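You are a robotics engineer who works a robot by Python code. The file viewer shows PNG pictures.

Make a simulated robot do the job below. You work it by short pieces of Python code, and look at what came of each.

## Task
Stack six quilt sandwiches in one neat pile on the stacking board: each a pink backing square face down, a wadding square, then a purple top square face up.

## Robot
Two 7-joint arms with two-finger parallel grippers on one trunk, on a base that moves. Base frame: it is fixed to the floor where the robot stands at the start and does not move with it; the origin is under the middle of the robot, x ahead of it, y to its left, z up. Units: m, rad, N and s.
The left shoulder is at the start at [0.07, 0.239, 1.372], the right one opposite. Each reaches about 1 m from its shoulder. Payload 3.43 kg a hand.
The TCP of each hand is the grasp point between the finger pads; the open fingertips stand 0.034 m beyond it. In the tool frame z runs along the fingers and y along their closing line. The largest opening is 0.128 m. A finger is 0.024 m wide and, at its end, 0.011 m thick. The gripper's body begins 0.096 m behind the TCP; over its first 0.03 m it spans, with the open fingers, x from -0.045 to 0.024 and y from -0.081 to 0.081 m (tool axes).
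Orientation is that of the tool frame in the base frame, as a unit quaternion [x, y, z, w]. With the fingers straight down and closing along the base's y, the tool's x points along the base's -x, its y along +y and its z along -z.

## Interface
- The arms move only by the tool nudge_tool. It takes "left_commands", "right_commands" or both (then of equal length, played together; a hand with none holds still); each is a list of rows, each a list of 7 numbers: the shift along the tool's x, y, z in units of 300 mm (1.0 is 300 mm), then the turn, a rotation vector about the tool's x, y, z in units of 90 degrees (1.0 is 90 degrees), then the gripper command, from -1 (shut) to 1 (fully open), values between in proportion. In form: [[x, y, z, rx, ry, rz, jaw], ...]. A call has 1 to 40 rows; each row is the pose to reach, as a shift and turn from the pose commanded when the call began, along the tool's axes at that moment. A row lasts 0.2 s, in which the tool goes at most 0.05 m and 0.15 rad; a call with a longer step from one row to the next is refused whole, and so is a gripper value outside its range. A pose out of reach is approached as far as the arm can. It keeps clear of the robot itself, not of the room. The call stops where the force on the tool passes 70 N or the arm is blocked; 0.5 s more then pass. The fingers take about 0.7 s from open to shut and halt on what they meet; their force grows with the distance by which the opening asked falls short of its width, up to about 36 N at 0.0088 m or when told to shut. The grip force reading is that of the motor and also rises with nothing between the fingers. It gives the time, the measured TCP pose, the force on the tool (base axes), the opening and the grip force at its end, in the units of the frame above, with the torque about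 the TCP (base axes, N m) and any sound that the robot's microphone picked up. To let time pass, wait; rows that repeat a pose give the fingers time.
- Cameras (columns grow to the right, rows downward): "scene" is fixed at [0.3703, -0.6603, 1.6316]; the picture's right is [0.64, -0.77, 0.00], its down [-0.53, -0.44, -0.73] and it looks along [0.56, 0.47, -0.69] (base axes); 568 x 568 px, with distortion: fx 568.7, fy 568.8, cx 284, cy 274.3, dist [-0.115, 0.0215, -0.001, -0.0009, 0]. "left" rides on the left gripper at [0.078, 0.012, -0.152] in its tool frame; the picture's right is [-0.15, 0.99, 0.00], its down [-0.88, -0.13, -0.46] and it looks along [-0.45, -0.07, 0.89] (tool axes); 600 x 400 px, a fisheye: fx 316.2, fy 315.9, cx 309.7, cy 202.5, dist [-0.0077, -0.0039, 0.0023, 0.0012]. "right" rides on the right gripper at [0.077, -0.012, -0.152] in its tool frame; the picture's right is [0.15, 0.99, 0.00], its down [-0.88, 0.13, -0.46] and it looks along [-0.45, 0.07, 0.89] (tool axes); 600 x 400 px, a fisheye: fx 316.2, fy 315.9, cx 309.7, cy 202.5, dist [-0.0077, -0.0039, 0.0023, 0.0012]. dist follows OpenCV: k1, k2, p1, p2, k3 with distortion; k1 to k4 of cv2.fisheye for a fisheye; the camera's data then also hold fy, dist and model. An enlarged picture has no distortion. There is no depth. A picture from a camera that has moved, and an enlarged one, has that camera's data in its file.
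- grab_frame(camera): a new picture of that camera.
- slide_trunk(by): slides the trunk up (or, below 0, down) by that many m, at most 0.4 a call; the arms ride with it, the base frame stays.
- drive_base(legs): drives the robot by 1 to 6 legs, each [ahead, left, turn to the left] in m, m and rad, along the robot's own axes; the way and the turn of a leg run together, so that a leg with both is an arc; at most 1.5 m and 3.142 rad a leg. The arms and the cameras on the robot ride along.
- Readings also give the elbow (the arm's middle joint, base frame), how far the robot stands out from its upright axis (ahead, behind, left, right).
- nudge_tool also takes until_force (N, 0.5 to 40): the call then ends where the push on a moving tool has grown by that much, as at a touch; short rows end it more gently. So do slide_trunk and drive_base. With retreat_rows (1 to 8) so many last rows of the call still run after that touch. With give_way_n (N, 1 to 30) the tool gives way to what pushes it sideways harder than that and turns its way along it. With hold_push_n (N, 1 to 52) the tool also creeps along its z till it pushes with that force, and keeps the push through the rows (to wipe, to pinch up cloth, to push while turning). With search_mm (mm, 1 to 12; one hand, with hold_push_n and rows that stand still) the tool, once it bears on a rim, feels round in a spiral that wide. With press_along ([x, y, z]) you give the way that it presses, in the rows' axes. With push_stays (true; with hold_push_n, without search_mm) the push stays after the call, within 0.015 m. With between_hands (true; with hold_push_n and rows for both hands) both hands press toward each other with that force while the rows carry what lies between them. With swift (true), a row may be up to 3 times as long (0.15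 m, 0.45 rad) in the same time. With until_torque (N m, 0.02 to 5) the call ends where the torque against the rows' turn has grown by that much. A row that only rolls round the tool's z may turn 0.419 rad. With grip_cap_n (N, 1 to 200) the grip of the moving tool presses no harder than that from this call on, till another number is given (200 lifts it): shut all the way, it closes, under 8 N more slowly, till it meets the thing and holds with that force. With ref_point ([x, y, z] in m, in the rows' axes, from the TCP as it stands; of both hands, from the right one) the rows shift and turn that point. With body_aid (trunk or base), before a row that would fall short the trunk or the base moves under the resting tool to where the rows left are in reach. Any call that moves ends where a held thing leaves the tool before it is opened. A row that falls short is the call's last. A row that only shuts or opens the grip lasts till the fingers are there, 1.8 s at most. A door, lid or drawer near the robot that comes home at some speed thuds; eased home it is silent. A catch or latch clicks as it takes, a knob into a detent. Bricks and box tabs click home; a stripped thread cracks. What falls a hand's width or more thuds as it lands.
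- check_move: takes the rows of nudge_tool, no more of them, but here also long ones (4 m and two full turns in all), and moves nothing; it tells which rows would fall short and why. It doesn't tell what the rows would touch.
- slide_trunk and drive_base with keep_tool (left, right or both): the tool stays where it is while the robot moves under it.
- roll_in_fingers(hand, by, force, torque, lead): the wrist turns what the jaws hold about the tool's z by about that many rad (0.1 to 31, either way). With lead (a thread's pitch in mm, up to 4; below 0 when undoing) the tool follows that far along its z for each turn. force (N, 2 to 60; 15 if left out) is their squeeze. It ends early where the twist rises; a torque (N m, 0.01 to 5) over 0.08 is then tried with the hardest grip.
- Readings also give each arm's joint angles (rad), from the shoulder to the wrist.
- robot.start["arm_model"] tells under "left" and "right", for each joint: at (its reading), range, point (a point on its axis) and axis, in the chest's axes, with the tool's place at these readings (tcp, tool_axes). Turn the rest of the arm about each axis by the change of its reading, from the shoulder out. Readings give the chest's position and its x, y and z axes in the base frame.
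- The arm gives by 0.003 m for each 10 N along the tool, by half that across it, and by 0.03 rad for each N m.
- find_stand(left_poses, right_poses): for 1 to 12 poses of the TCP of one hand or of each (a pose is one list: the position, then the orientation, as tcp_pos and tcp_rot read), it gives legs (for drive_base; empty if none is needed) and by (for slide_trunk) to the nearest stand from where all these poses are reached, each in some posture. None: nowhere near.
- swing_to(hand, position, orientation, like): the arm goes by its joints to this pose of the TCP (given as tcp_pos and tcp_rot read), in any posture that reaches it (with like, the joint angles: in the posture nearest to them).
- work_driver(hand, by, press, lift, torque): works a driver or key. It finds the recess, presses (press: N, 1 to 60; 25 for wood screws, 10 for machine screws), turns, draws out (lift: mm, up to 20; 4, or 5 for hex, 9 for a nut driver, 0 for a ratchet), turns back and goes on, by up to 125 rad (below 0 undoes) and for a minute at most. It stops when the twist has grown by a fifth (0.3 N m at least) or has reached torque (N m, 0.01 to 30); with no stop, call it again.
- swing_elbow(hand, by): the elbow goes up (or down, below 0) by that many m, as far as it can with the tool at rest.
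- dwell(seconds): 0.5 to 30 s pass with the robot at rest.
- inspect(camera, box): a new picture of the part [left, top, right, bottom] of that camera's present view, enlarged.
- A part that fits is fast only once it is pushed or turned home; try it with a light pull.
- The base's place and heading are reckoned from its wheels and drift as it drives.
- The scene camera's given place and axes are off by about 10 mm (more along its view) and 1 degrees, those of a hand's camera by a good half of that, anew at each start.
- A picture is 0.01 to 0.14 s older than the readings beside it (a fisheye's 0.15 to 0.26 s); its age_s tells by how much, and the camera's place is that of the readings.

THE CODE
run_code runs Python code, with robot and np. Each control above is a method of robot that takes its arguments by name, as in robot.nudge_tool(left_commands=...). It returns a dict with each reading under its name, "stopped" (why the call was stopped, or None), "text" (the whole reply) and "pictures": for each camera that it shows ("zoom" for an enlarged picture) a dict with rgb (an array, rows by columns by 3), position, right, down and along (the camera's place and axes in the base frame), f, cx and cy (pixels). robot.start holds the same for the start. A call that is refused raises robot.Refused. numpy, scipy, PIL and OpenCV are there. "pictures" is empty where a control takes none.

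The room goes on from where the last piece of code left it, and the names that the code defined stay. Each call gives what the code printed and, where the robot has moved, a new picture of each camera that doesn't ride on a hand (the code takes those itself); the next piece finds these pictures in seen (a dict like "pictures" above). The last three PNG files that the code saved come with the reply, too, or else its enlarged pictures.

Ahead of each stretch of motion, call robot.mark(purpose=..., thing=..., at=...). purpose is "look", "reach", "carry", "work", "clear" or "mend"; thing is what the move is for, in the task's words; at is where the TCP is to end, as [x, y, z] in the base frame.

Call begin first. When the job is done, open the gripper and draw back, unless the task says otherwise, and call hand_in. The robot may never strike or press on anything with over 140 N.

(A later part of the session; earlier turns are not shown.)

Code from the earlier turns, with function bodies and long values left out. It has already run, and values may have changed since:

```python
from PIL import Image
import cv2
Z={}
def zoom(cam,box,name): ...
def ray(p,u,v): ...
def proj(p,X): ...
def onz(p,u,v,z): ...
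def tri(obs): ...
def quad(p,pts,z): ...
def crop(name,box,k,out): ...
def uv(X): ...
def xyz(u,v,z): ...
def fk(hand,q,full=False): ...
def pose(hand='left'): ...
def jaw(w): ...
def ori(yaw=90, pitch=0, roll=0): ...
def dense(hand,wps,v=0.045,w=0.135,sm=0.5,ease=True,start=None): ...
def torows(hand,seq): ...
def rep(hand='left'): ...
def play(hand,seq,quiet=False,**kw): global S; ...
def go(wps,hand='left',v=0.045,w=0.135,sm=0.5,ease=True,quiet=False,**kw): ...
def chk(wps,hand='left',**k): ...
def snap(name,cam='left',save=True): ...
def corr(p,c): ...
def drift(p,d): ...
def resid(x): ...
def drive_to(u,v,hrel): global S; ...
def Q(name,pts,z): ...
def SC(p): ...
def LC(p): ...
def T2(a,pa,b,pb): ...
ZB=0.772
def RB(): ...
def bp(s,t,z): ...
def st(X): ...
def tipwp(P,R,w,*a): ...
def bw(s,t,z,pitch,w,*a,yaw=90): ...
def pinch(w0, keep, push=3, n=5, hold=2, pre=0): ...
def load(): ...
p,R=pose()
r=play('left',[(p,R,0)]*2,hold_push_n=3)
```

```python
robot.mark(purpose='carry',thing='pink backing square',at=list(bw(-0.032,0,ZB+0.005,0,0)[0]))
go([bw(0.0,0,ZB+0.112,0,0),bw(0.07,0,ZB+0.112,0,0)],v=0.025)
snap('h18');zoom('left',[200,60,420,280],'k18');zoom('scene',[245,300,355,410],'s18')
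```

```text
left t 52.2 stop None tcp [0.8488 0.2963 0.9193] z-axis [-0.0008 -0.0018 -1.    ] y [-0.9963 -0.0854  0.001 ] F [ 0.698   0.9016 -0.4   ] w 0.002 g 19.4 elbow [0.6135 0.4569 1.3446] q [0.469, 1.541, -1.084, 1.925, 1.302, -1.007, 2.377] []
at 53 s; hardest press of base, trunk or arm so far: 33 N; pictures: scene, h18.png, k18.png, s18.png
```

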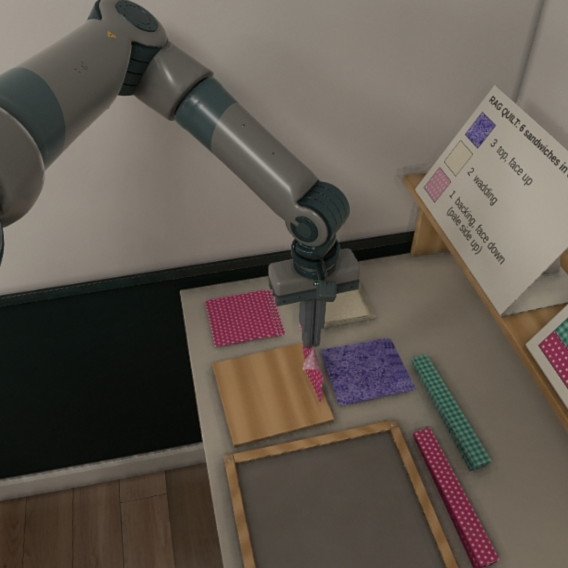

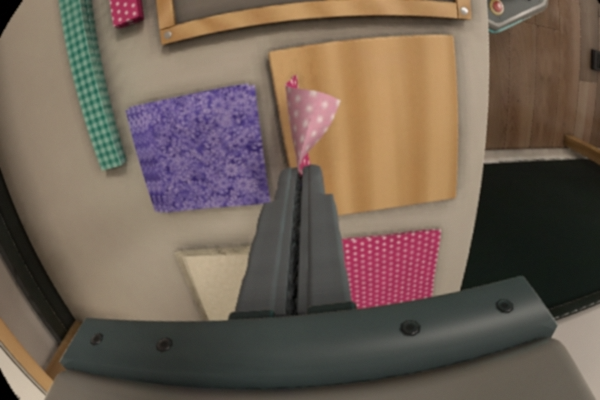

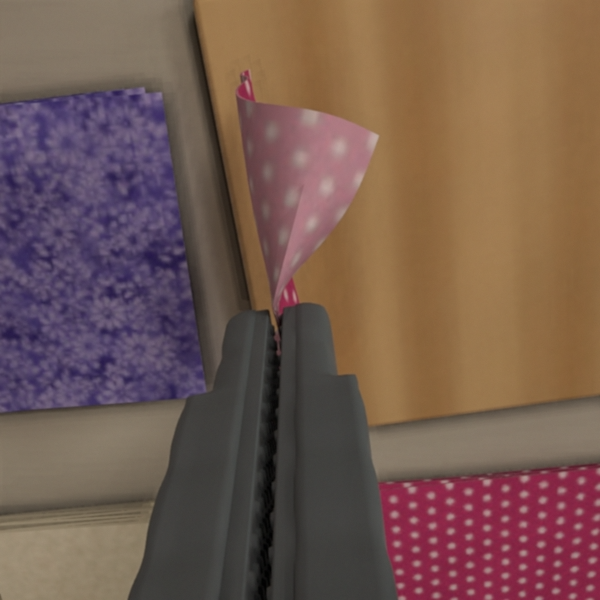

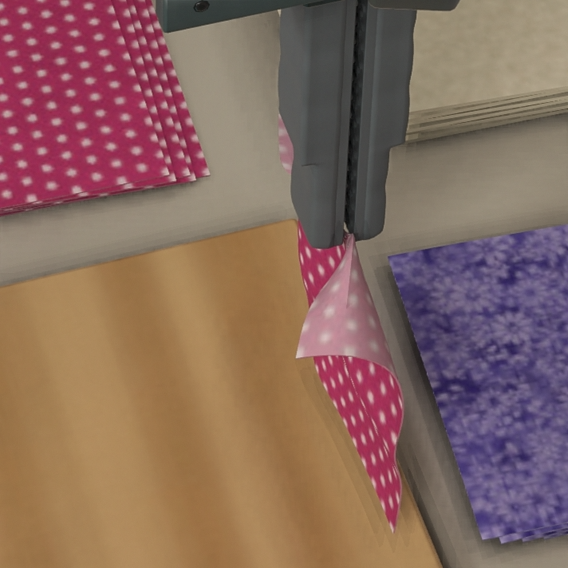

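```python
print(st(T2('s18',(393,535),'k18',(248,70))),st(T2('s18',(297,357),'k18',(378,136))))
go([bw(0.062,0,ZB+0.094,0,0),bw(0.035,0,ZB+0.070,0,0),bw(0.005,0,ZB+0.046,0,0)],v=0.014)
snap('h19');zoom('left',[180,50,420,290],'k19');zoom('scene',[215,320,335,440],'s19')
```

```text
[0.8593 0.2366 0.7886] [0.0006, 0.0006]
[0.8249 0.2461 0.8845] [0.0004, 0.0004]
[ 0.0747 -0.0637  0.7886] [ 0.0413 -0.0512  0.8845]
left t 56.4 stop None tcp [0.7844 0.2947 0.8515] z-axis [ 0.0018 -0.0008 -1.    ] y [-0.9963 -0.0854 -0.0018] F [0.0394 0.2801 0.7   ] w 0.002 g 19.4 elbow [0.6097 0.4589 1.3302] q [0.326, 1.522, -1.189, 1.962, 1.096, -0.813, 2.543] []
at 58 s; hardest press of base, trunk or arm so far: 33 N; pictures: scene, h19.png, k19.png, s19.png
```

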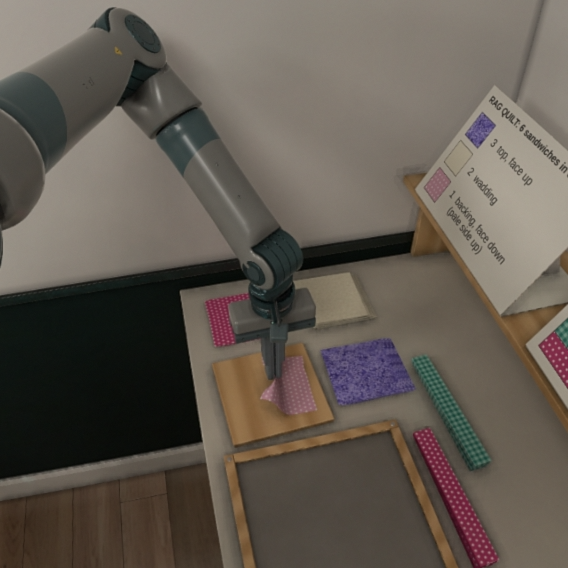

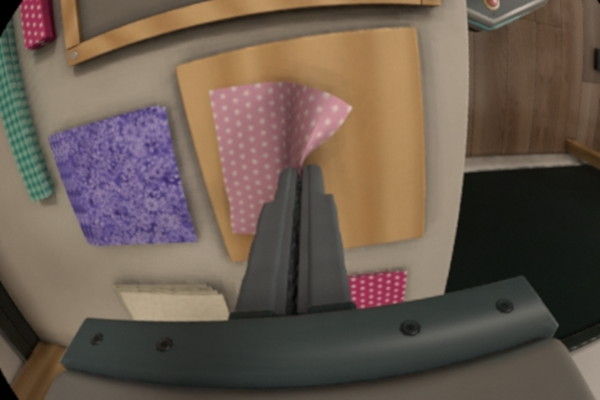

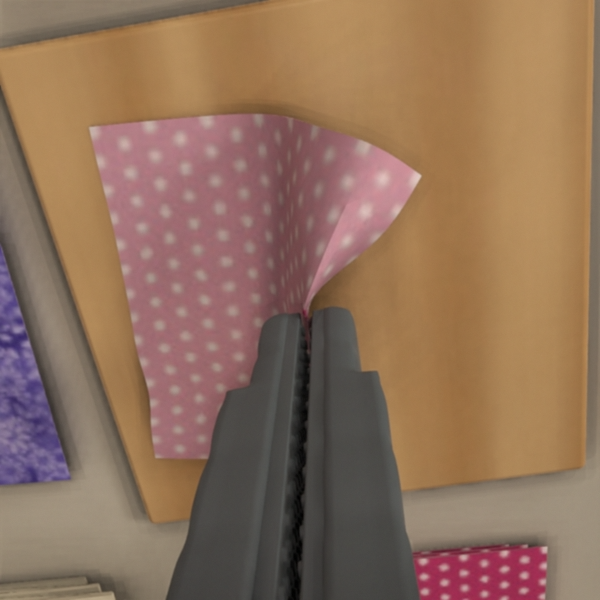

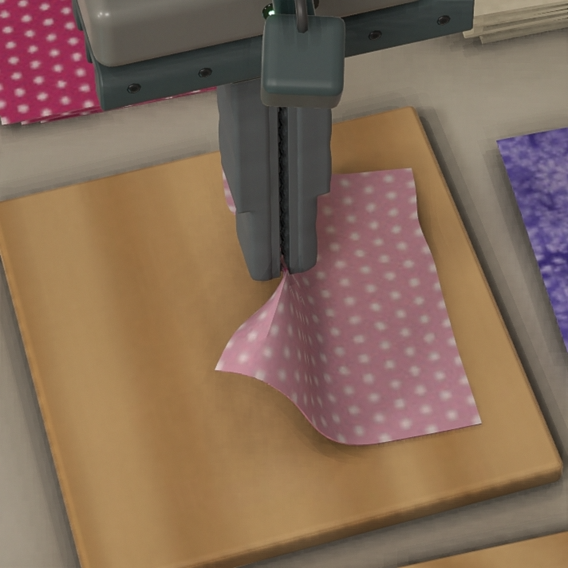

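```python
print(st(T2('s19',(481,424),'k19',(89,127))),st(T2('s19',(412,168),'k19',(155,457))),st(T2('s19',(215,370),'k19',(421,176))))
print(st(np.array([onz(LC(Z['k19']),*q,0.774) for q in [(89,127),(155,457),(120,265),(0,49),(150,522),(584,467)]])))
```

```text
[0.8522 0.2365 0.7722] [0.0007, 0.0007]
[0.8544 0.3625 0.7692] [0.001, 0.001]
[0.7534 0.2505 0.8162] [0.0008, 0.0008]
[ 0.0677 -0.0631  0.7722] [0.081  0.0622 0.7692] [-0.0295 -0.0404  0.8162]
[[ 0.0678 -0.0631  0.774 ]
 [ 0.08    0.0602  0.774 ]
 [ 0.0711 -0.0181  0.774 ]
 [ 0.0876 -0.0886  0.774 ]
 [ 0.0907  0.0912  0.774 ]
 [-0.0893  0.0914  0.774 ]]
at 58 s; hardest press of base, trunk or arm so far: 33 N; pictures: none, as the robot has not moved
```

```python
go([bw(-0.02,-0.001,ZB+0.024,0,0),bw(-0.034,-0.001,ZB+0.006,0,0,yaw=92)],v=0.014)
snap('h20');zoom('left',[140,40,420,320],'k20');zoom('scene',[205,320,335,450],'s20')
```

```text
left t 59.9 stop None tcp [0.7455 0.2886 0.8114] z-axis [-0.0003  0.0045 -1.    ] y [-0.992  -0.1263 -0.0003] F [ 0.2419 -0.8195  0.3   ] w 0.002 g 19.5 elbow [0.6047 0.4577 1.3096] q [0.244, 1.482, -1.237, 1.972, 0.927, -0.75, 2.726] []
at 60 s; hardest press of base, trunk or arm so far: 33 N; pictures: scene, h20.png, k20.png, s20.png
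```

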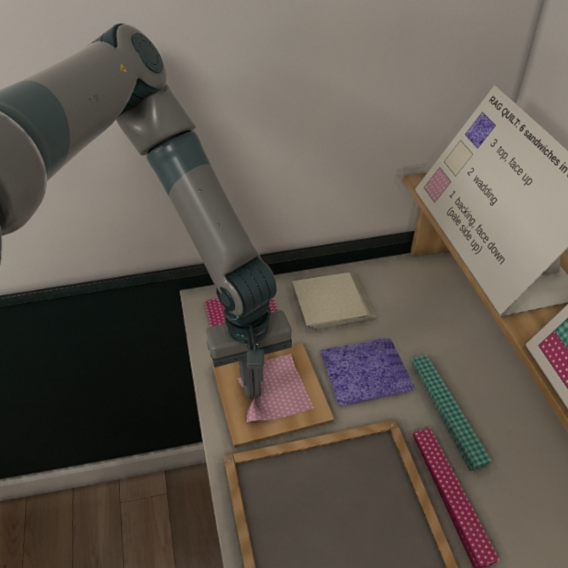

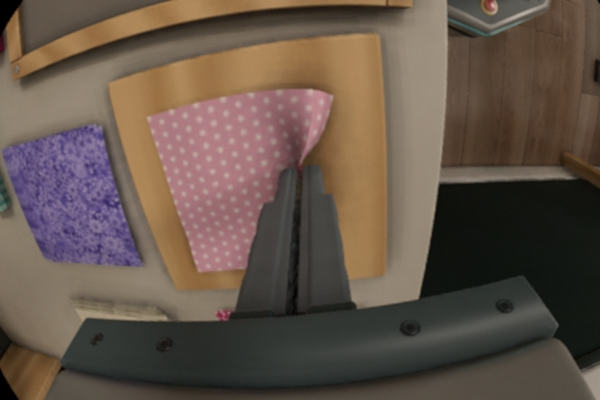

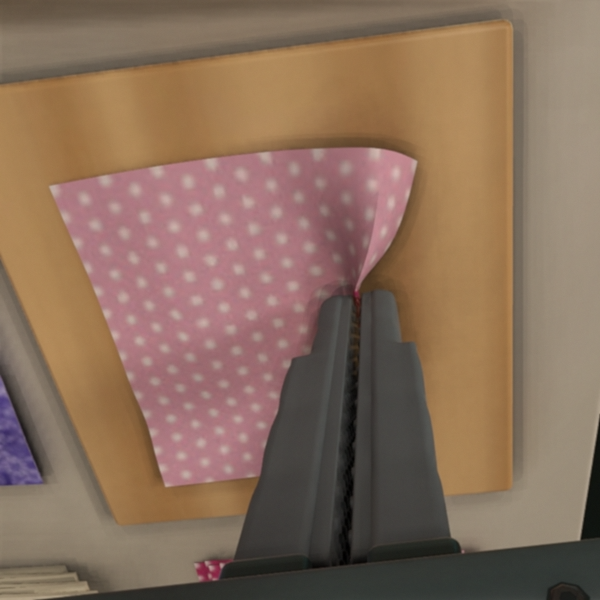

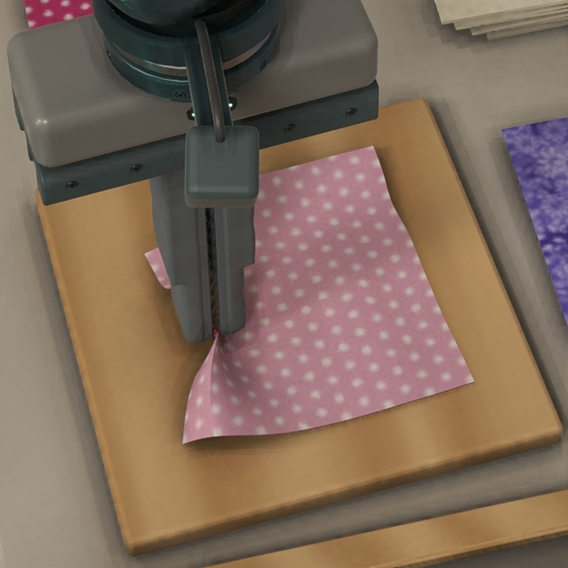

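```python
print(st(np.array([onz(LC(Z['k20']),*q,0.774) for q in [(50,186),(165,487),(112,335)]])))
robot.mark(purpose='clear',thing='pink backing square',at=list(bw(-0.04,0,ZB+0.05,0,0.03)[0]))
go([bw(-0.042,-0.001,ZB+0.010,0,0.030,0.005,yaw=92),bw(-0.045,0.0,ZB+0.05,0,0.042,0.02,yaw=90)])
snap('h21');zoom('left',[140,40,420,320],'k21');zoom('scene',[205,320,335,450],'s21')
```

```text
[[ 0.0642 -0.0581  0.774 ]
 [ 0.0623  0.071   0.774 ]
 [ 0.0615 -0.0029  0.774 ]]
left t 62.2 stop None tcp [0.7335 0.2893 0.8551] z-axis [ 0.0028 -0.0035 -1.    ] y [-0.9961 -0.0881 -0.0025] F [-0.5394 -0.2812 -1.    ] w 0.042 g 0.1 elbow [0.5988 0.4625 1.3531] q [0.243, 1.583, -1.227, 2.08, 0.946, -0.745, 2.71] []
at 62 s; hardest press of base, trunk or arm so far: 33 N; pictures: scene, h21.png, k21.png, s21.png
```

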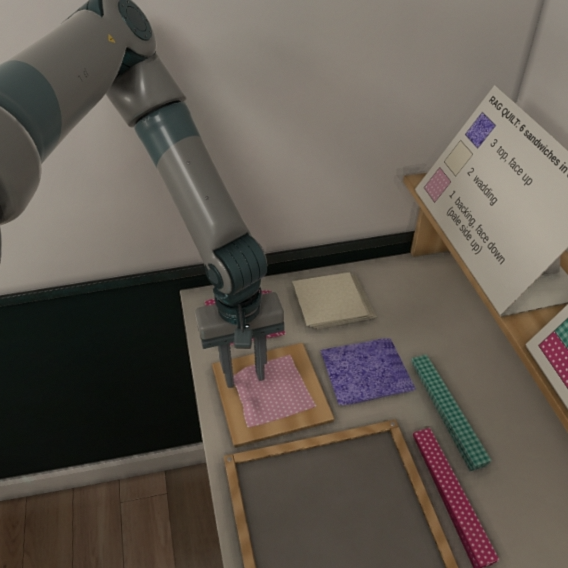

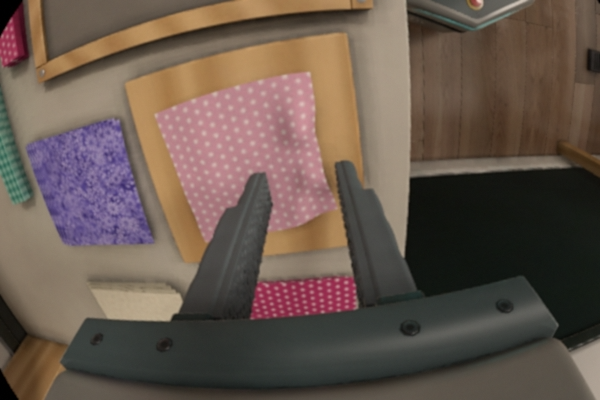

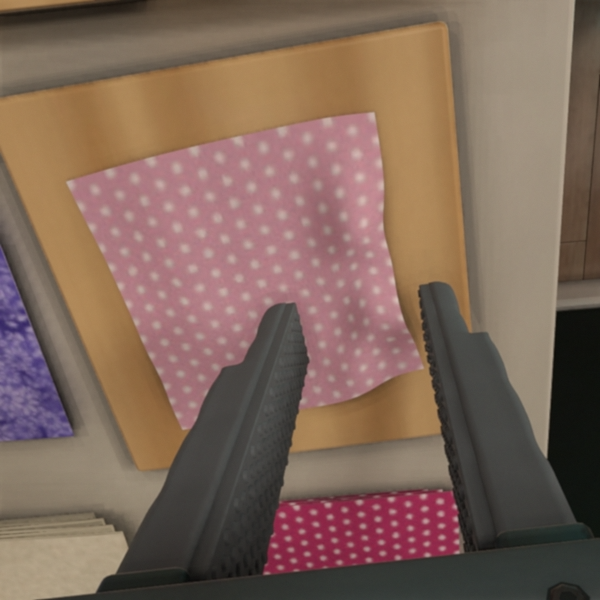

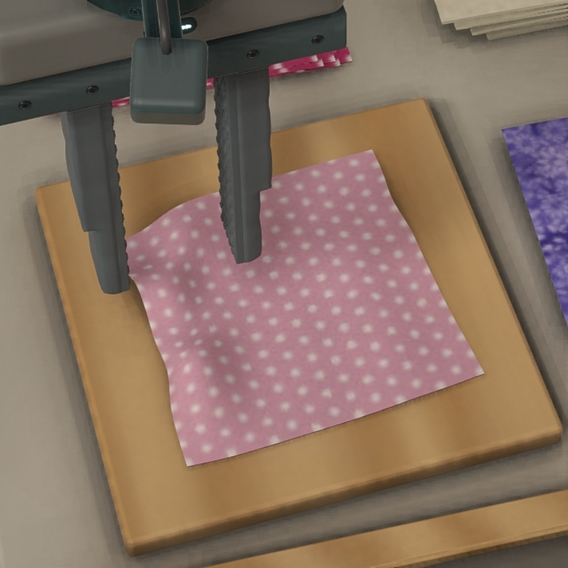

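```python
P=st(np.array([onz(LC(Z['k21']),*q,0.774) for q in [(67,181),(182,430),(422,369),(374,112),(385,235),(350,400)]]));print(P,P[:4].mean(0))
print(st(T2('s21',(168,365),'k21',(385,235))),st(T2('s21',(180,205),'k21',(350,400))))
zoom('scene',[222,350,292,420],'s21b')
```

```text
[[ 0.0689 -0.0562  0.774 ]
 [ 0.0595  0.0685  0.774 ]
 [-0.0646  0.0516  0.774 ]
 [-0.0585 -0.0633  0.774 ]
 [-0.0561 -0.0152  0.774 ]
 [-0.0277  0.0636  0.774 ]] [0.0013 0.0001 0.774 ]
[0.7254 0.2733 0.7736] [0.0007, 0.0007]
[0.7453 0.36   0.764 ] [0.0015, 0.0015]
[-0.0554 -0.0152  0.7736] [-0.0278  0.0694  0.764 ]
at 62 s; hardest press of base, trunk or arm so far: 33 N; pictures: s21b.png
```

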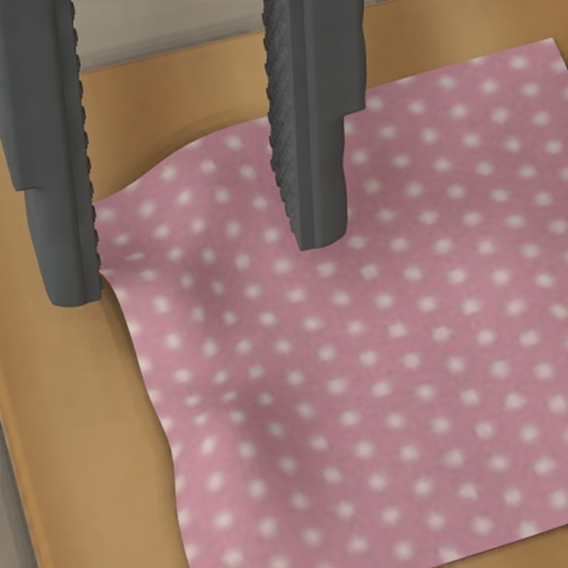

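```python
def tw(u,v,z,yaw,pitch,w,*a): return tipwp(xyz(u,v,z),ori(yaw,pitch),w,*a)
robot.mark(purpose='reach',thing='wadding square',at=list(tw(0.897,0.4914,0.779,90.8,2,0.044)[0]))
go([tw(0.86,0.45,0.825,91,1,0.044),tw(0.897,0.4914,0.797,90.8,2,0.044)],v=0.04)
snap('h22');zoom('left',[140,40,420,320],'k22');zoom('scene',[205,320,335,450],'s22')
```

```text
left t 64.8 stop None tcp [0.8954 0.4934 0.831 ] z-axis [ 0.0322 -0.0023 -0.9995] y [-0.9993 -0.0202 -0.0322] F [0.478  0.8611 0.    ] w 0.0431 g 0.1 elbow [0.6304 0.445  1.2857] q [0.414, 1.401, -1.138, 1.166, 1.73, -0.817, 1.518] []
at 65 s; hardest press of base, trunk or arm so far: 33 N; pictures: scene, h22.png, k22.png, s22.png
```

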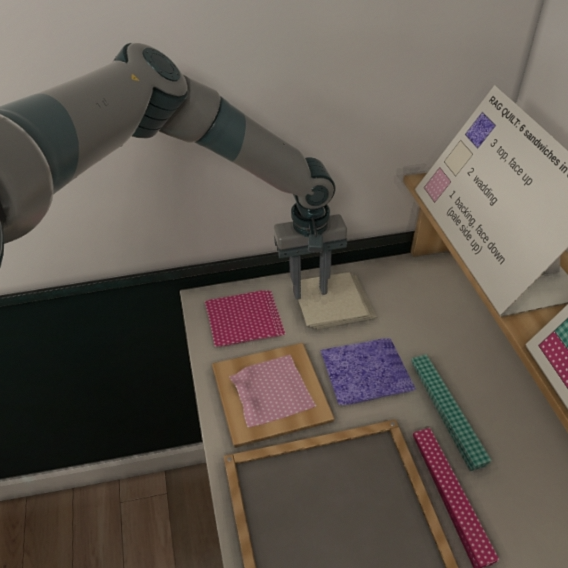

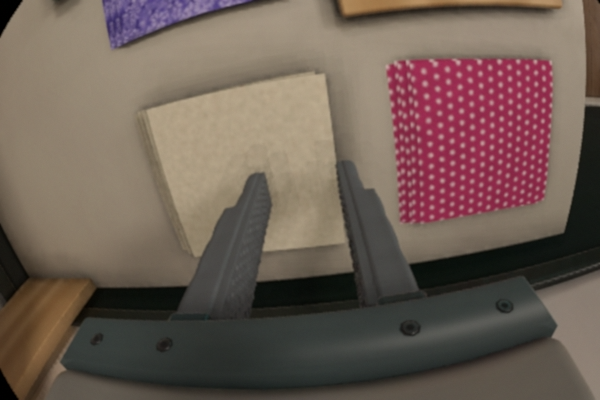

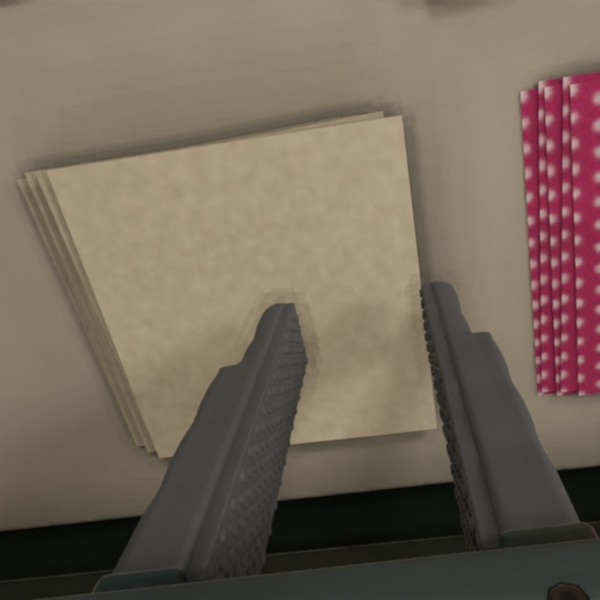

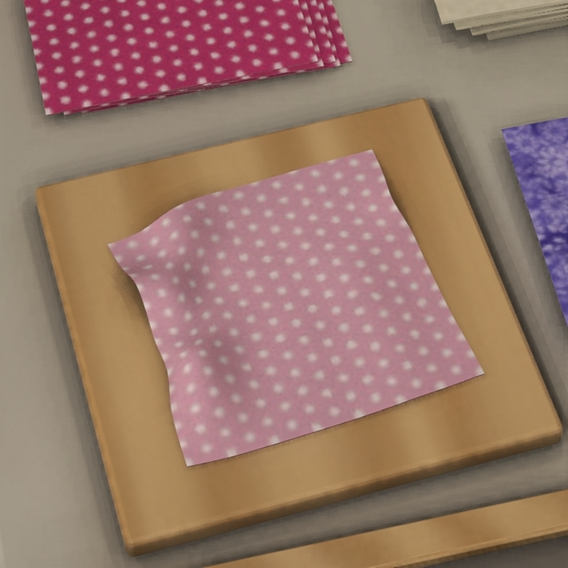

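```python
P=Q('k22',[(402,116),(437,428),(160,458),(47,170)],0.779)
e=(P[0]+P[1])/2;ang=np.degrees(np.arctan2(P[0,0]-P[1,0],P[1,1]-P[0,1]));print(e,ang)
go([tw(e[0]-0.002+0.022,e[1],0.783,90+ang,2,0.044)],v=0.012)
p,R=pose();r=play('left',[(p,R,0.044)]*8,hold_push_n=4);load();print(uv(pose()[0]))
snap('h23');zoom('left',[255,115,375,235],'k23');zoom('scene',[280,270,345,335],'s23')
```

```text
k22 [[0.8775, 0.4286, 0.779], [0.8755, 0.5553, 0.779], [1.0027, 0.5581, 0.779], [1.0043, 0.4302, 0.779]]
[0.8765 0.4919 0.779 ] 0.86935149214873
left t 65.8 stop None tcp [0.8974 0.492  0.8179] z-axis [ 0.0304 -0.0016 -0.9995] y [-0.9995 -0.0112 -0.0304] F [-0.0394 -0.2801  0.7   ] w 0.0431 g 0.1 elbow [0.6367 0.4403 1.2755] q [0.407, 1.374, -1.136, 1.133, 1.728, -0.812, 1.497] []
left t 67.5 stop None tcp [0.8968 0.4926 0.8089] z-axis [ 0.0322 -0.0025 -0.9995] y [-0.9994 -0.0113 -0.0322] F [0.0995 0.2002 2.5   ] w 0.0427 g 0.1 elbow [0.6373 0.4362 1.2692] q [0.401, 1.353, -1.134, 1.107, 1.73, -0.803, 1.485] []
F tool [ 0.0301  0.2703 -0.1887] T tool [ 0.072  -0.003   0.0103] load centre y -0.4302515952099161 x -0.021462407258936847 tip [0.1359 0.1878 0.7749]
[0.8968 0.4926 0.8089]
at 68 s; hardest press of base, trunk or arm so far: 33 N; pictures: scene, h23.png, k23.png, s23.png
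```

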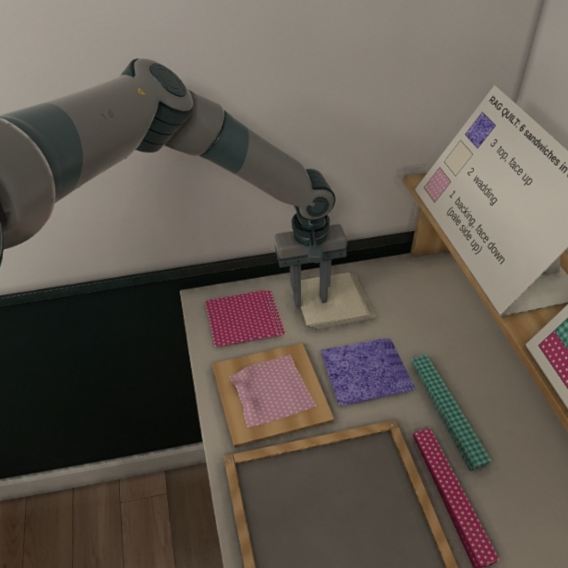

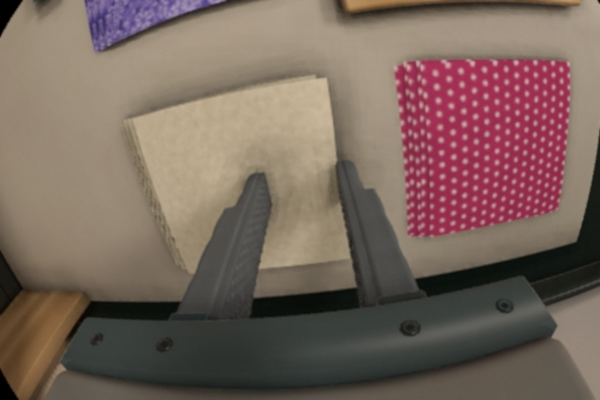

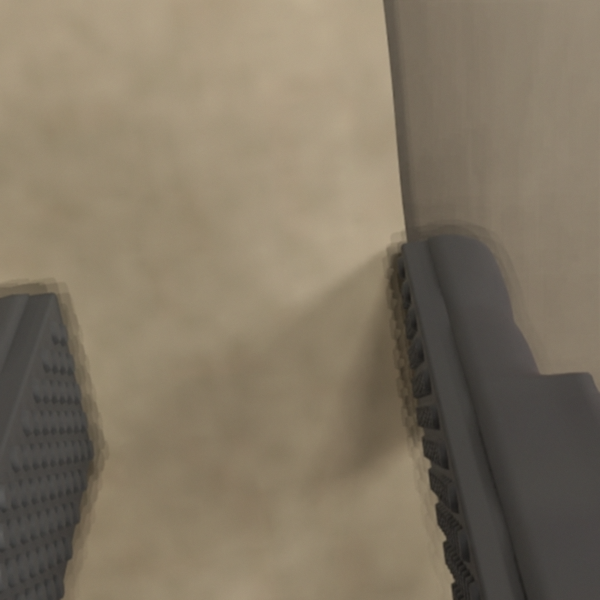

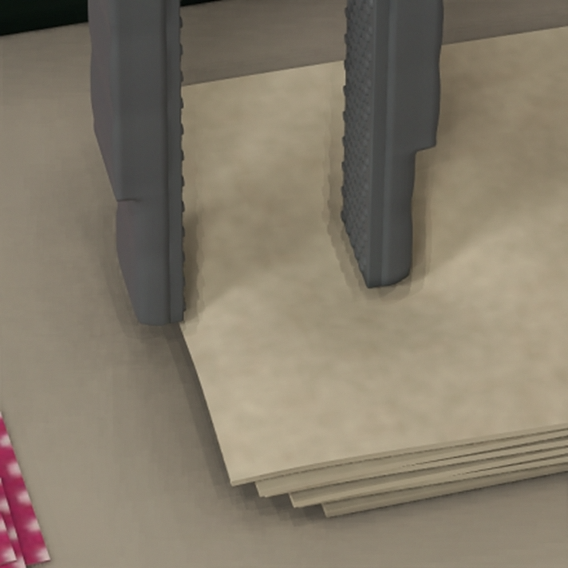

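```python
zoom('scene',[288,285,318,315],'s23b');zoom('left',[300,65,400,265],'k23b')
def draw(name,P,out,cam=None):
    p=Z[name];pp=(SC if name[0]=='s' else LC)(p);im=p['rgb'].copy()
    for q in proj(pp,np.array(P)): cv2.circle(im,(int(round(q[0])),int(round(q[1]))),2,(255,0,0),-1)
    Image.fromarray(im).save(out)
E=[xyz(*(P[0]+(P[1]-P[0])*f)) for f in np.linspace(0,1,17)]
p,R=pose();C=[p+R.apply([-0.0+sx*0.012,sy*0.0214,0.034]) for sx in (1,-1) for sy in (1,-1)]
draw('s23b',E+C,'a.png');draw('k23b',E+C,'b.png')
```

```text
at 68 s; hardest press of base, trunk or arm so far: 33 N; pictures: k23b.png, a.png, b.png
```

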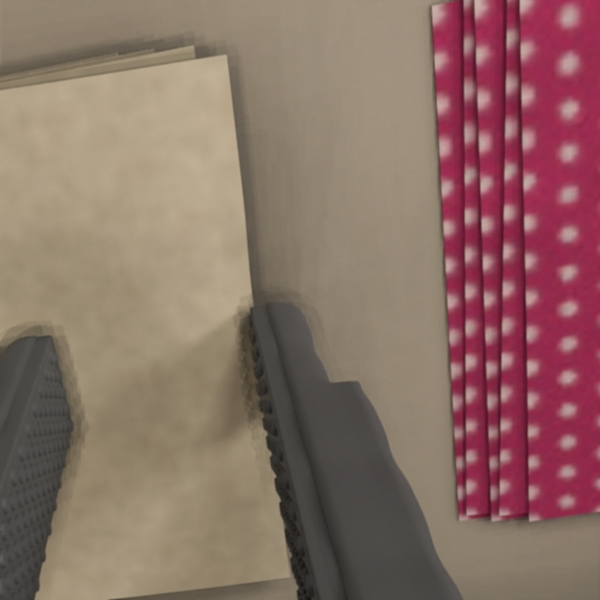

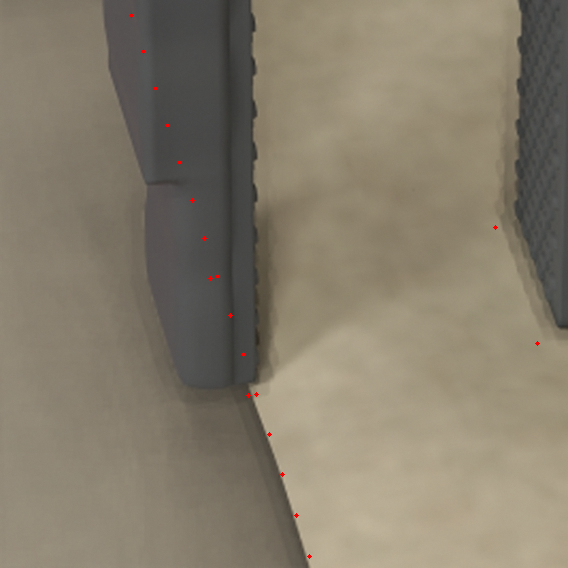

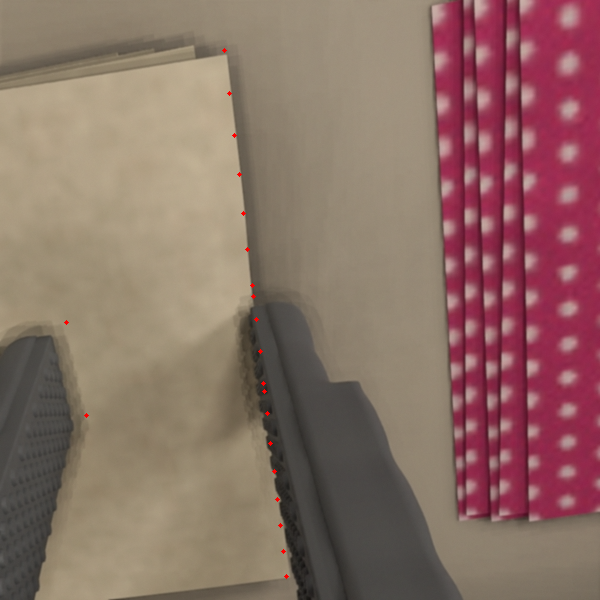

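```python
p,R=pose();fin=p+R.apply([0,-0.0214,0.034]);R2=ori(90+ang,-0.7)
def at_finger(fin,R,w,side): return (fin-R.apply([0,side*w/2,0.034]),R,w)
robot.mark(purpose='work',thing='wadding square',at=list(at_finger(fin,R2,0,-1)[0]))
seq=[at_finger(fin,R2,w,-1) for w in [0.048,0.048,0.040,0.032,0.024,0.016,0.008,0,0]]
r=play('left',seq,hold_push_n=3);load()
snap('h24');zoom('left',[140,40,420,320],'k24');zoom('scene',[280,255,370,345],'s24')
```

```text
left t 69.6 stop None tcp [0.9194 0.4919 0.8107] z-axis [-0.0179  0.0043 -0.9998] y [-0.9998 -0.013   0.0179] F [-1.5613  0.5765  4.2   ] w 0.0084 g 5.6 elbow [0.6558 0.4225 1.2475] q [0.487, 1.281, -1.119, 0.983, 1.688, -0.935, 1.445] []
F tool [-0.6158  1.6284 -4.1688] T tool [-0.0236 -0.0324  0.0095] load centre y -0.007617605524242367 x -0.0027566981923219627 tip [0.1567 0.1854 0.7767]
at 70 s; hardest press of base, trunk or arm so far: 33 N; pictures: scene, h24.png, k24.png, s24.png
```

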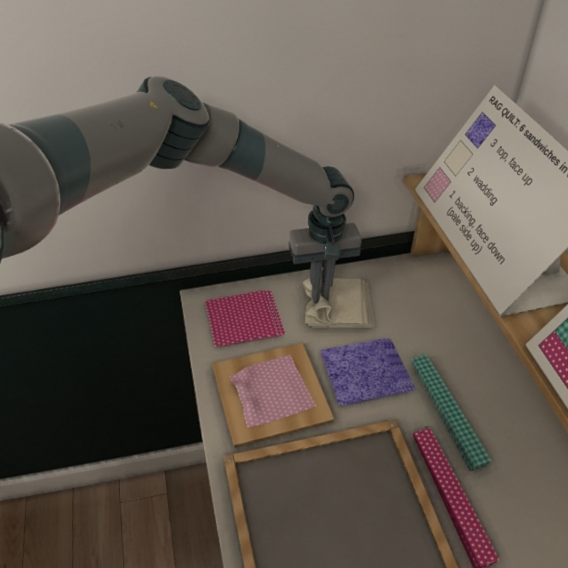

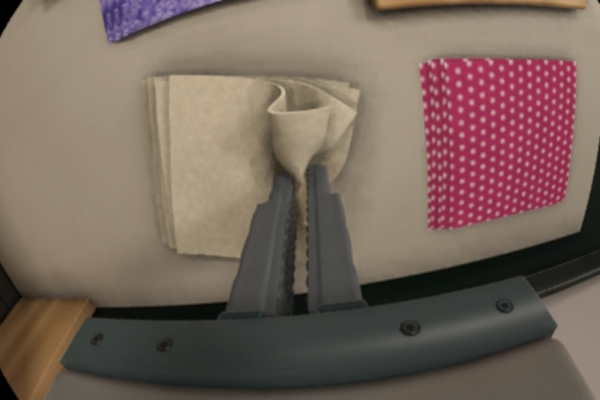

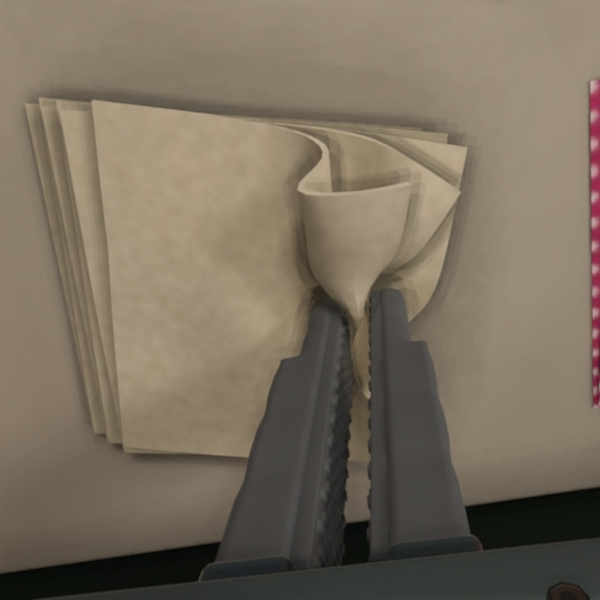

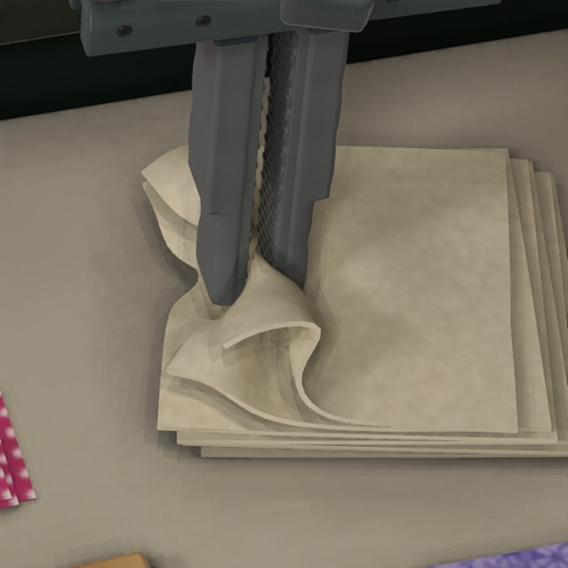

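```python
p,R=pose()
robot.mark(purpose='work',thing='wadding square',at=list(p+[0,0,0.006]))
r=play('left',[(p+[0,0,0.002],R,0.012),(p+[0,0,0.004],R,0.012),(p+[0,0,0.006],R,0.012),(p+[0,0,0.006],R,0.012)])
snap('h25');zoom('left',[140,40,420,320],'k25');zoom('scene',[280,255,370,345],'s25')
```

```text
left t 70.5 stop None tcp [0.9211 0.4926 0.8144] z-axis [-0.0117  0.0035 -0.9999] y [-0.9999 -0.0112  0.0116] F [0.2396 0.1805 0.2   ] w 0.0123 g 0.2 elbow [0.654  0.4227 1.2499] q [0.485, 1.292, -1.114, 0.998, 1.688, -0.934, 1.45] []
at 71 s; hardest press of base, trunk or arm so far: 33 N; pictures: scene, h25.png, k25.png, s25.png
```

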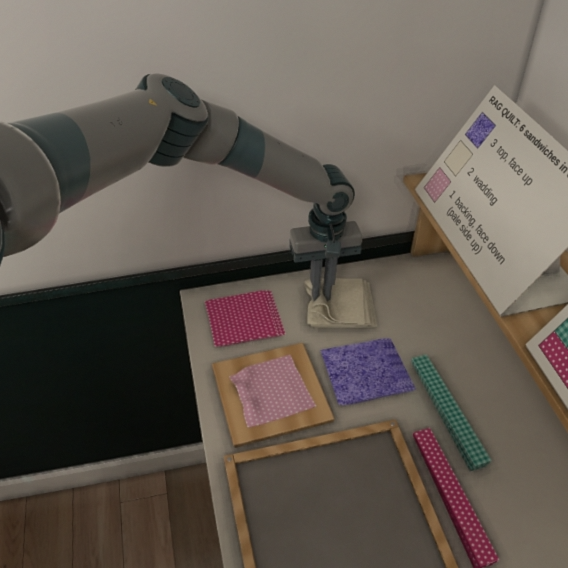

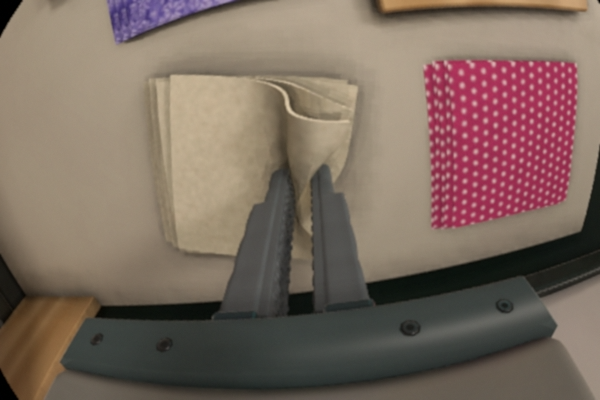

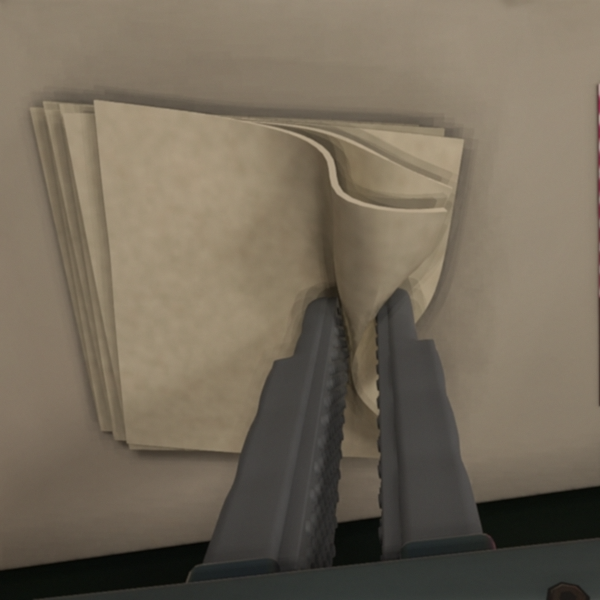

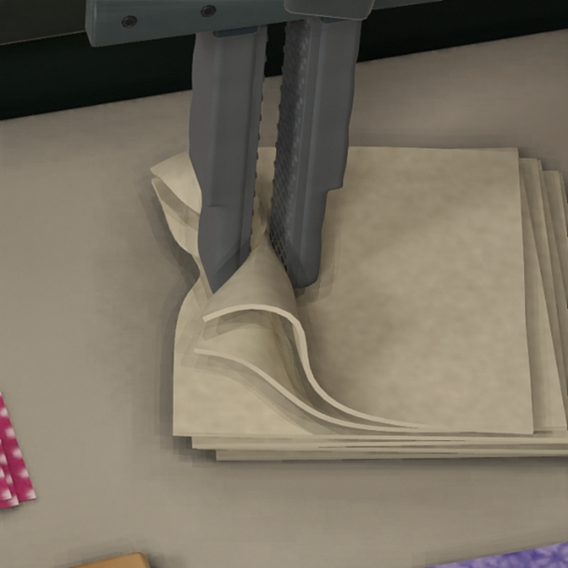

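```python
p,R=pose()
r=play('left',[(p+[0,0,0.003],R,0.012),(p+[0,0,0.0055],R,0.012),(p+[0,0,0.0055],R,0.012)])
snap('h26');zoom('left',[200,60,420,280],'k26');zoom('scene',[290,265,360,335],'s26')
```

```text
left t 71.3 stop None tcp [0.9208 0.4908 0.82  ] z-axis [-0.0117  0.0035 -0.9999] y [-0.9999 -0.0112  0.0116] F [-0.2002  0.0995 -0.5   ] w 0.0123 g 0.5 elbow [0.651  0.4236 1.2559] q [0.487, 1.304, -1.112, 1.018, 1.684, -0.937, 1.461] []
at 71 s; hardest press of base, trunk or arm so far: 33 N; pictures: scene, h26.png, k26.png, s26.png
```

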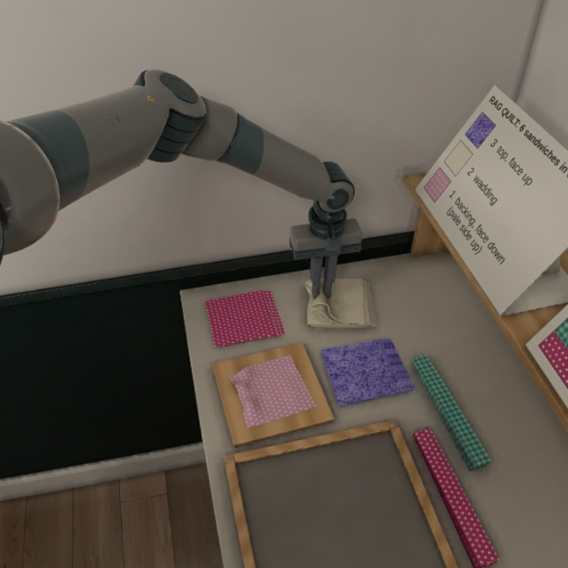

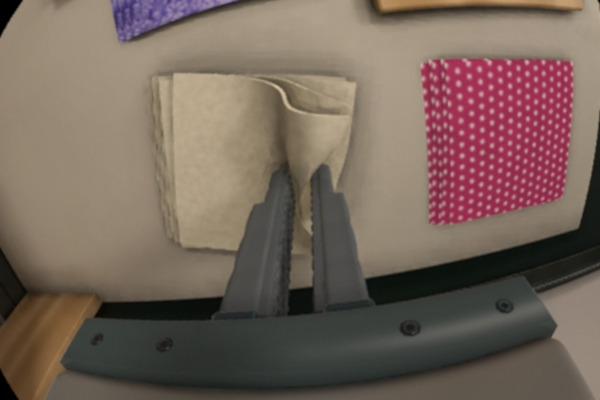

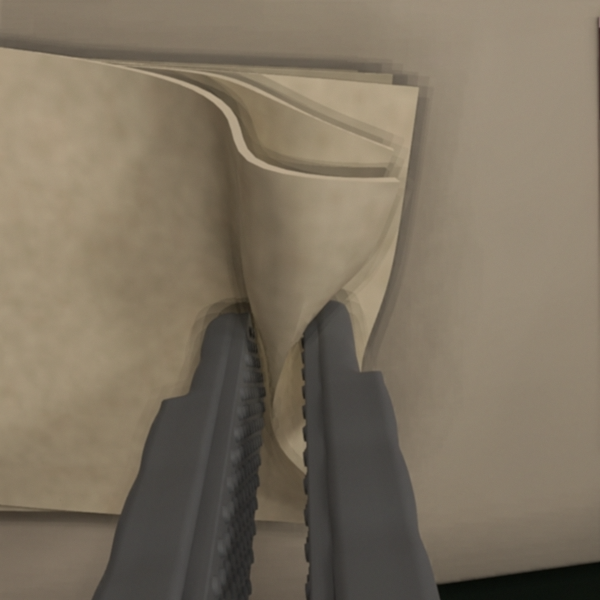

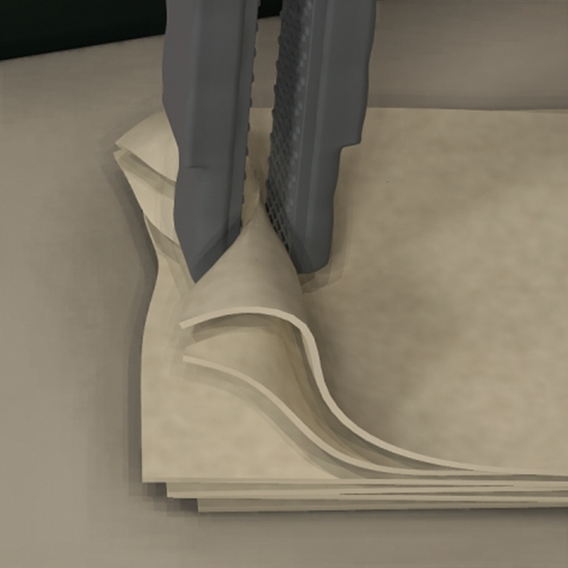

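```python
p,R=pose();fin=p+R.apply([0,-0.006,0.034])
robot.mark(purpose='mend',thing='wadding square',at=list(at_finger(fin,R,0.03,-1)[0]))
r=play('left',[at_finger(fin+[0,0,0.001*i],R,w,-1) for i,w in enumerate([0.018,0.024,0.030,0.030])])
snap('h27');zoom('left',[200,60,420,280],'k27');zoom('scene',[290,265,360,335],'s27')
```

```text
left t 72.3 stop None tcp [0.9115 0.4936 0.8236] z-axis [-0.0125  0.0017 -0.9999] y [-0.9999 -0.0103  0.0125] F [-0.5197 -0.1412  0.3   ] w 0.0302 g 0.0 elbow [0.6483 0.4297 1.2632] q [0.464, 1.328, -1.114, 1.052, 1.695, -0.922, 1.471] []
at 72 s; hardest press of base, trunk or arm so far: 33 N; pictures: scene, h27.png, k27.png, s27.png
```

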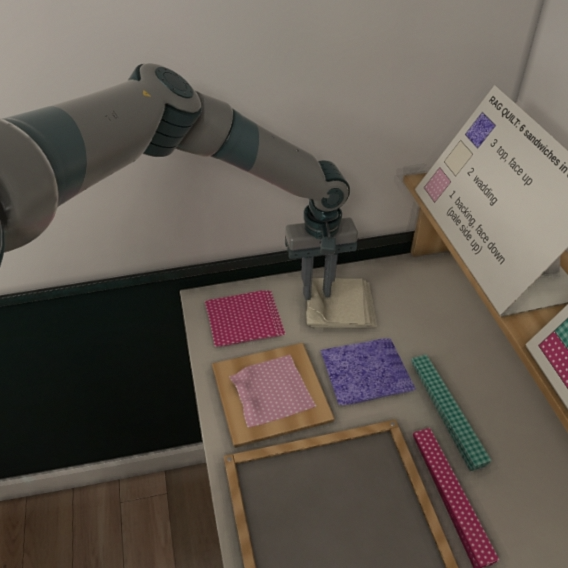

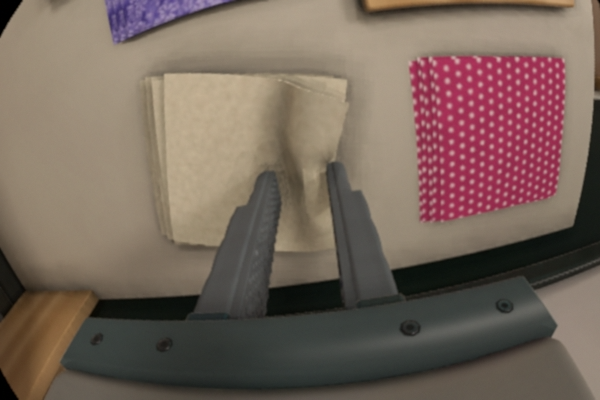

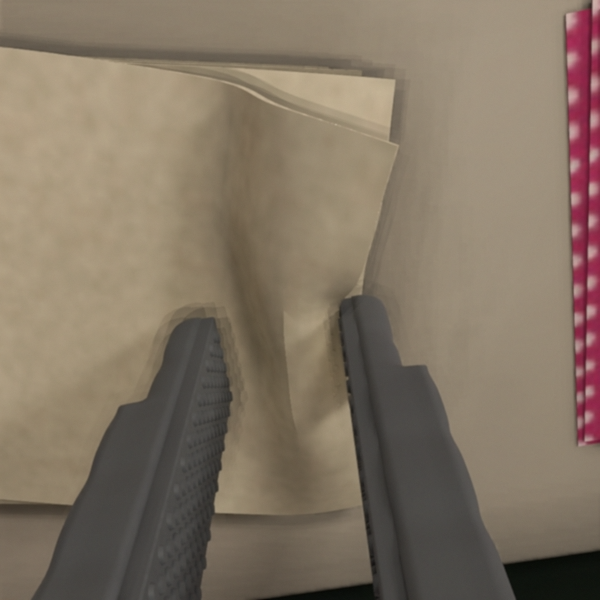

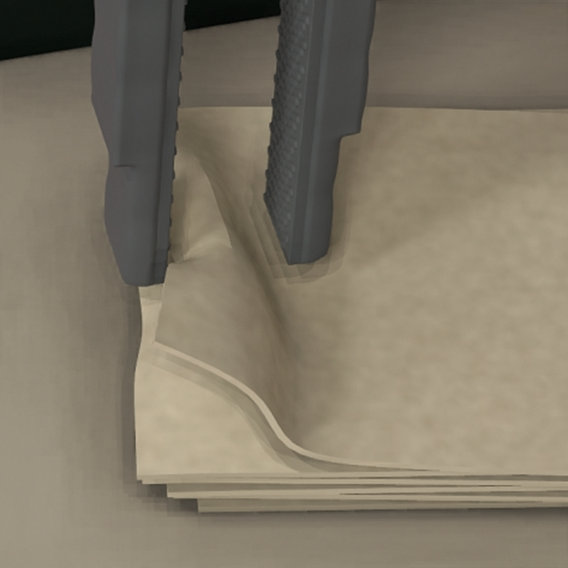

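```python
zoom('scene',[298,285,333,320],'s27b');zoom('left',[270,65,360,155],'k27b');zoom('left',[265,140,355,230],'k27c')
T2('s27',(153,343),'k27',(399,146));T2('s27',(137,478),'k27',(395,80));T2('s27',(165,265),'k27',(345,305));T2('s27',(230,245),'k27',(283,315))
```

```text
[0.8837 0.4417 0.8143] [0.0003, 0.0003]
[0.879  0.4332 0.7755] [0.0002, 0.0002]
[0.8972 0.48   0.7995] [0.0005, 0.0005]
[0.9125 0.4776 0.8063] [0.0, 0.0]
at 72 s; hardest press of base, trunk or arm so far: 33 N; pictures: s27b.png, k27b.png, k27c.png
```

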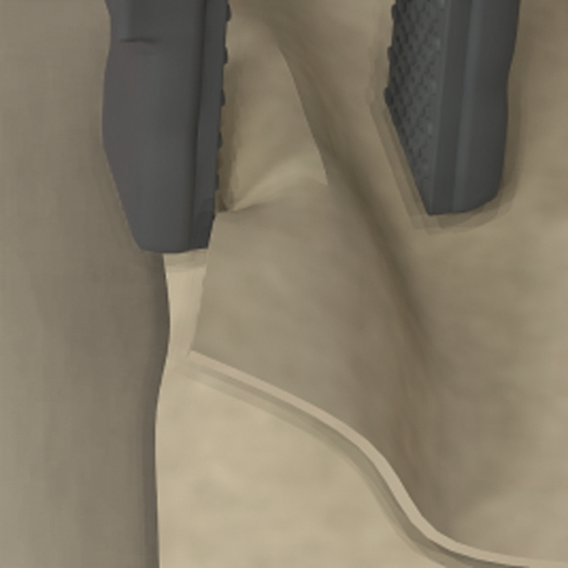

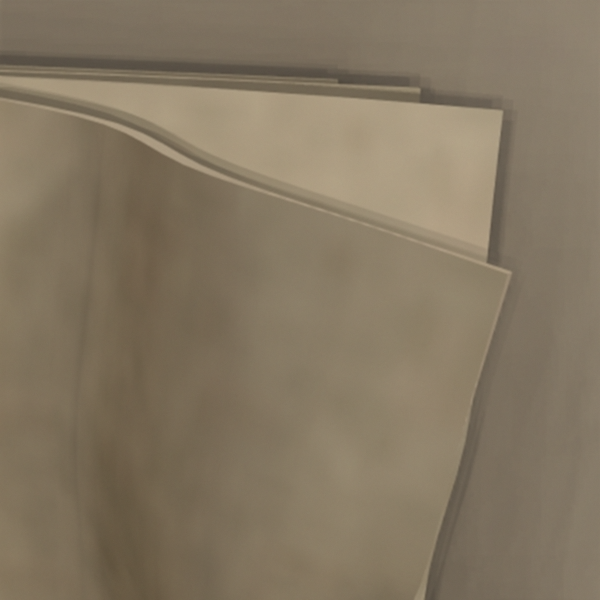

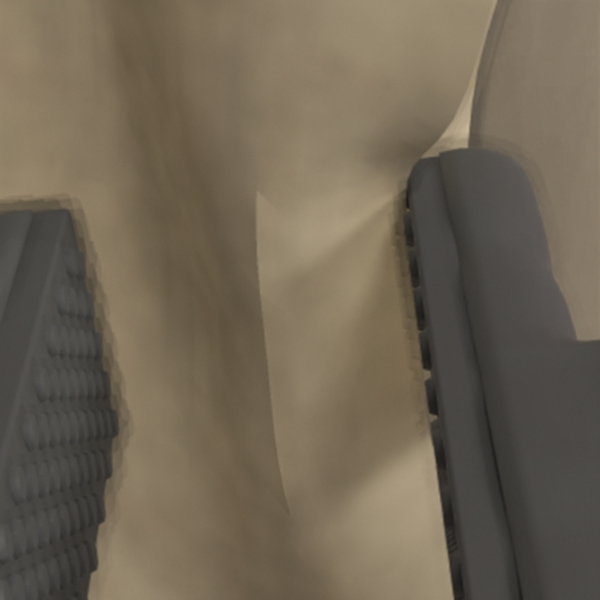

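```python
p,R=pose()
robot.mark(purpose='work',thing='wadding square',at=list(p))
r=play('left',[(p+xyz(0.003,0,0)*f,R,w) for f,w in [(0.3,0.02),(0.6,0.01),(1,0),(1,0),(1,0)]])
snap('h28');zoom('scene',[290,265,360,335],'s28')
p,R=pose()
robot.mark(purpose='carry',thing='wadding square',at=list(tw(0.93,0.4914,0.89,90,0,0)[0]))
go([tw(0.925,0.492,0.83,90,0,0,0.015),tw(0.945,0.485,0.865,85,0,0,0.02)])
snap('h29');zoom('left',[140,40,420,320],'k29');zoom('scene',[280,235,380,335],'s29')
Image.fromarray(Z['s28']['rgb']).save('s28.png')
```

```text
left t 83.0 stop None tcp [0.9139 0.4914 0.8234] z-axis [-0.009   0.0044 -0.9999] y [-0.9999 -0.0112  0.0089] F [0.5579 0.9213 0.6   ] w 0.0039 g 12.5 elbow [0.6495 0.4271 1.2619] q [0.471, 1.326, -1.114, 1.056, 1.681, -0.923, 1.485] []
left t 84.9 stop None tcp [0.9458 0.4863 0.8994] z-axis [-0.0045  0.0002 -1.    ] y [-0.9969  0.0781  0.0045] F [ 0.0197  0.14   -0.4   ] w 0.0039 g 12.3 elbow [0.6505 0.4391 1.2948] q [0.571, 1.391, -1.056, 1.134, 1.632, -1.077, 1.443] []
at 85 s; hardest press of base, trunk or arm so far: 33 N; pictures: scene, k29.png, s29.png, s28.png
```

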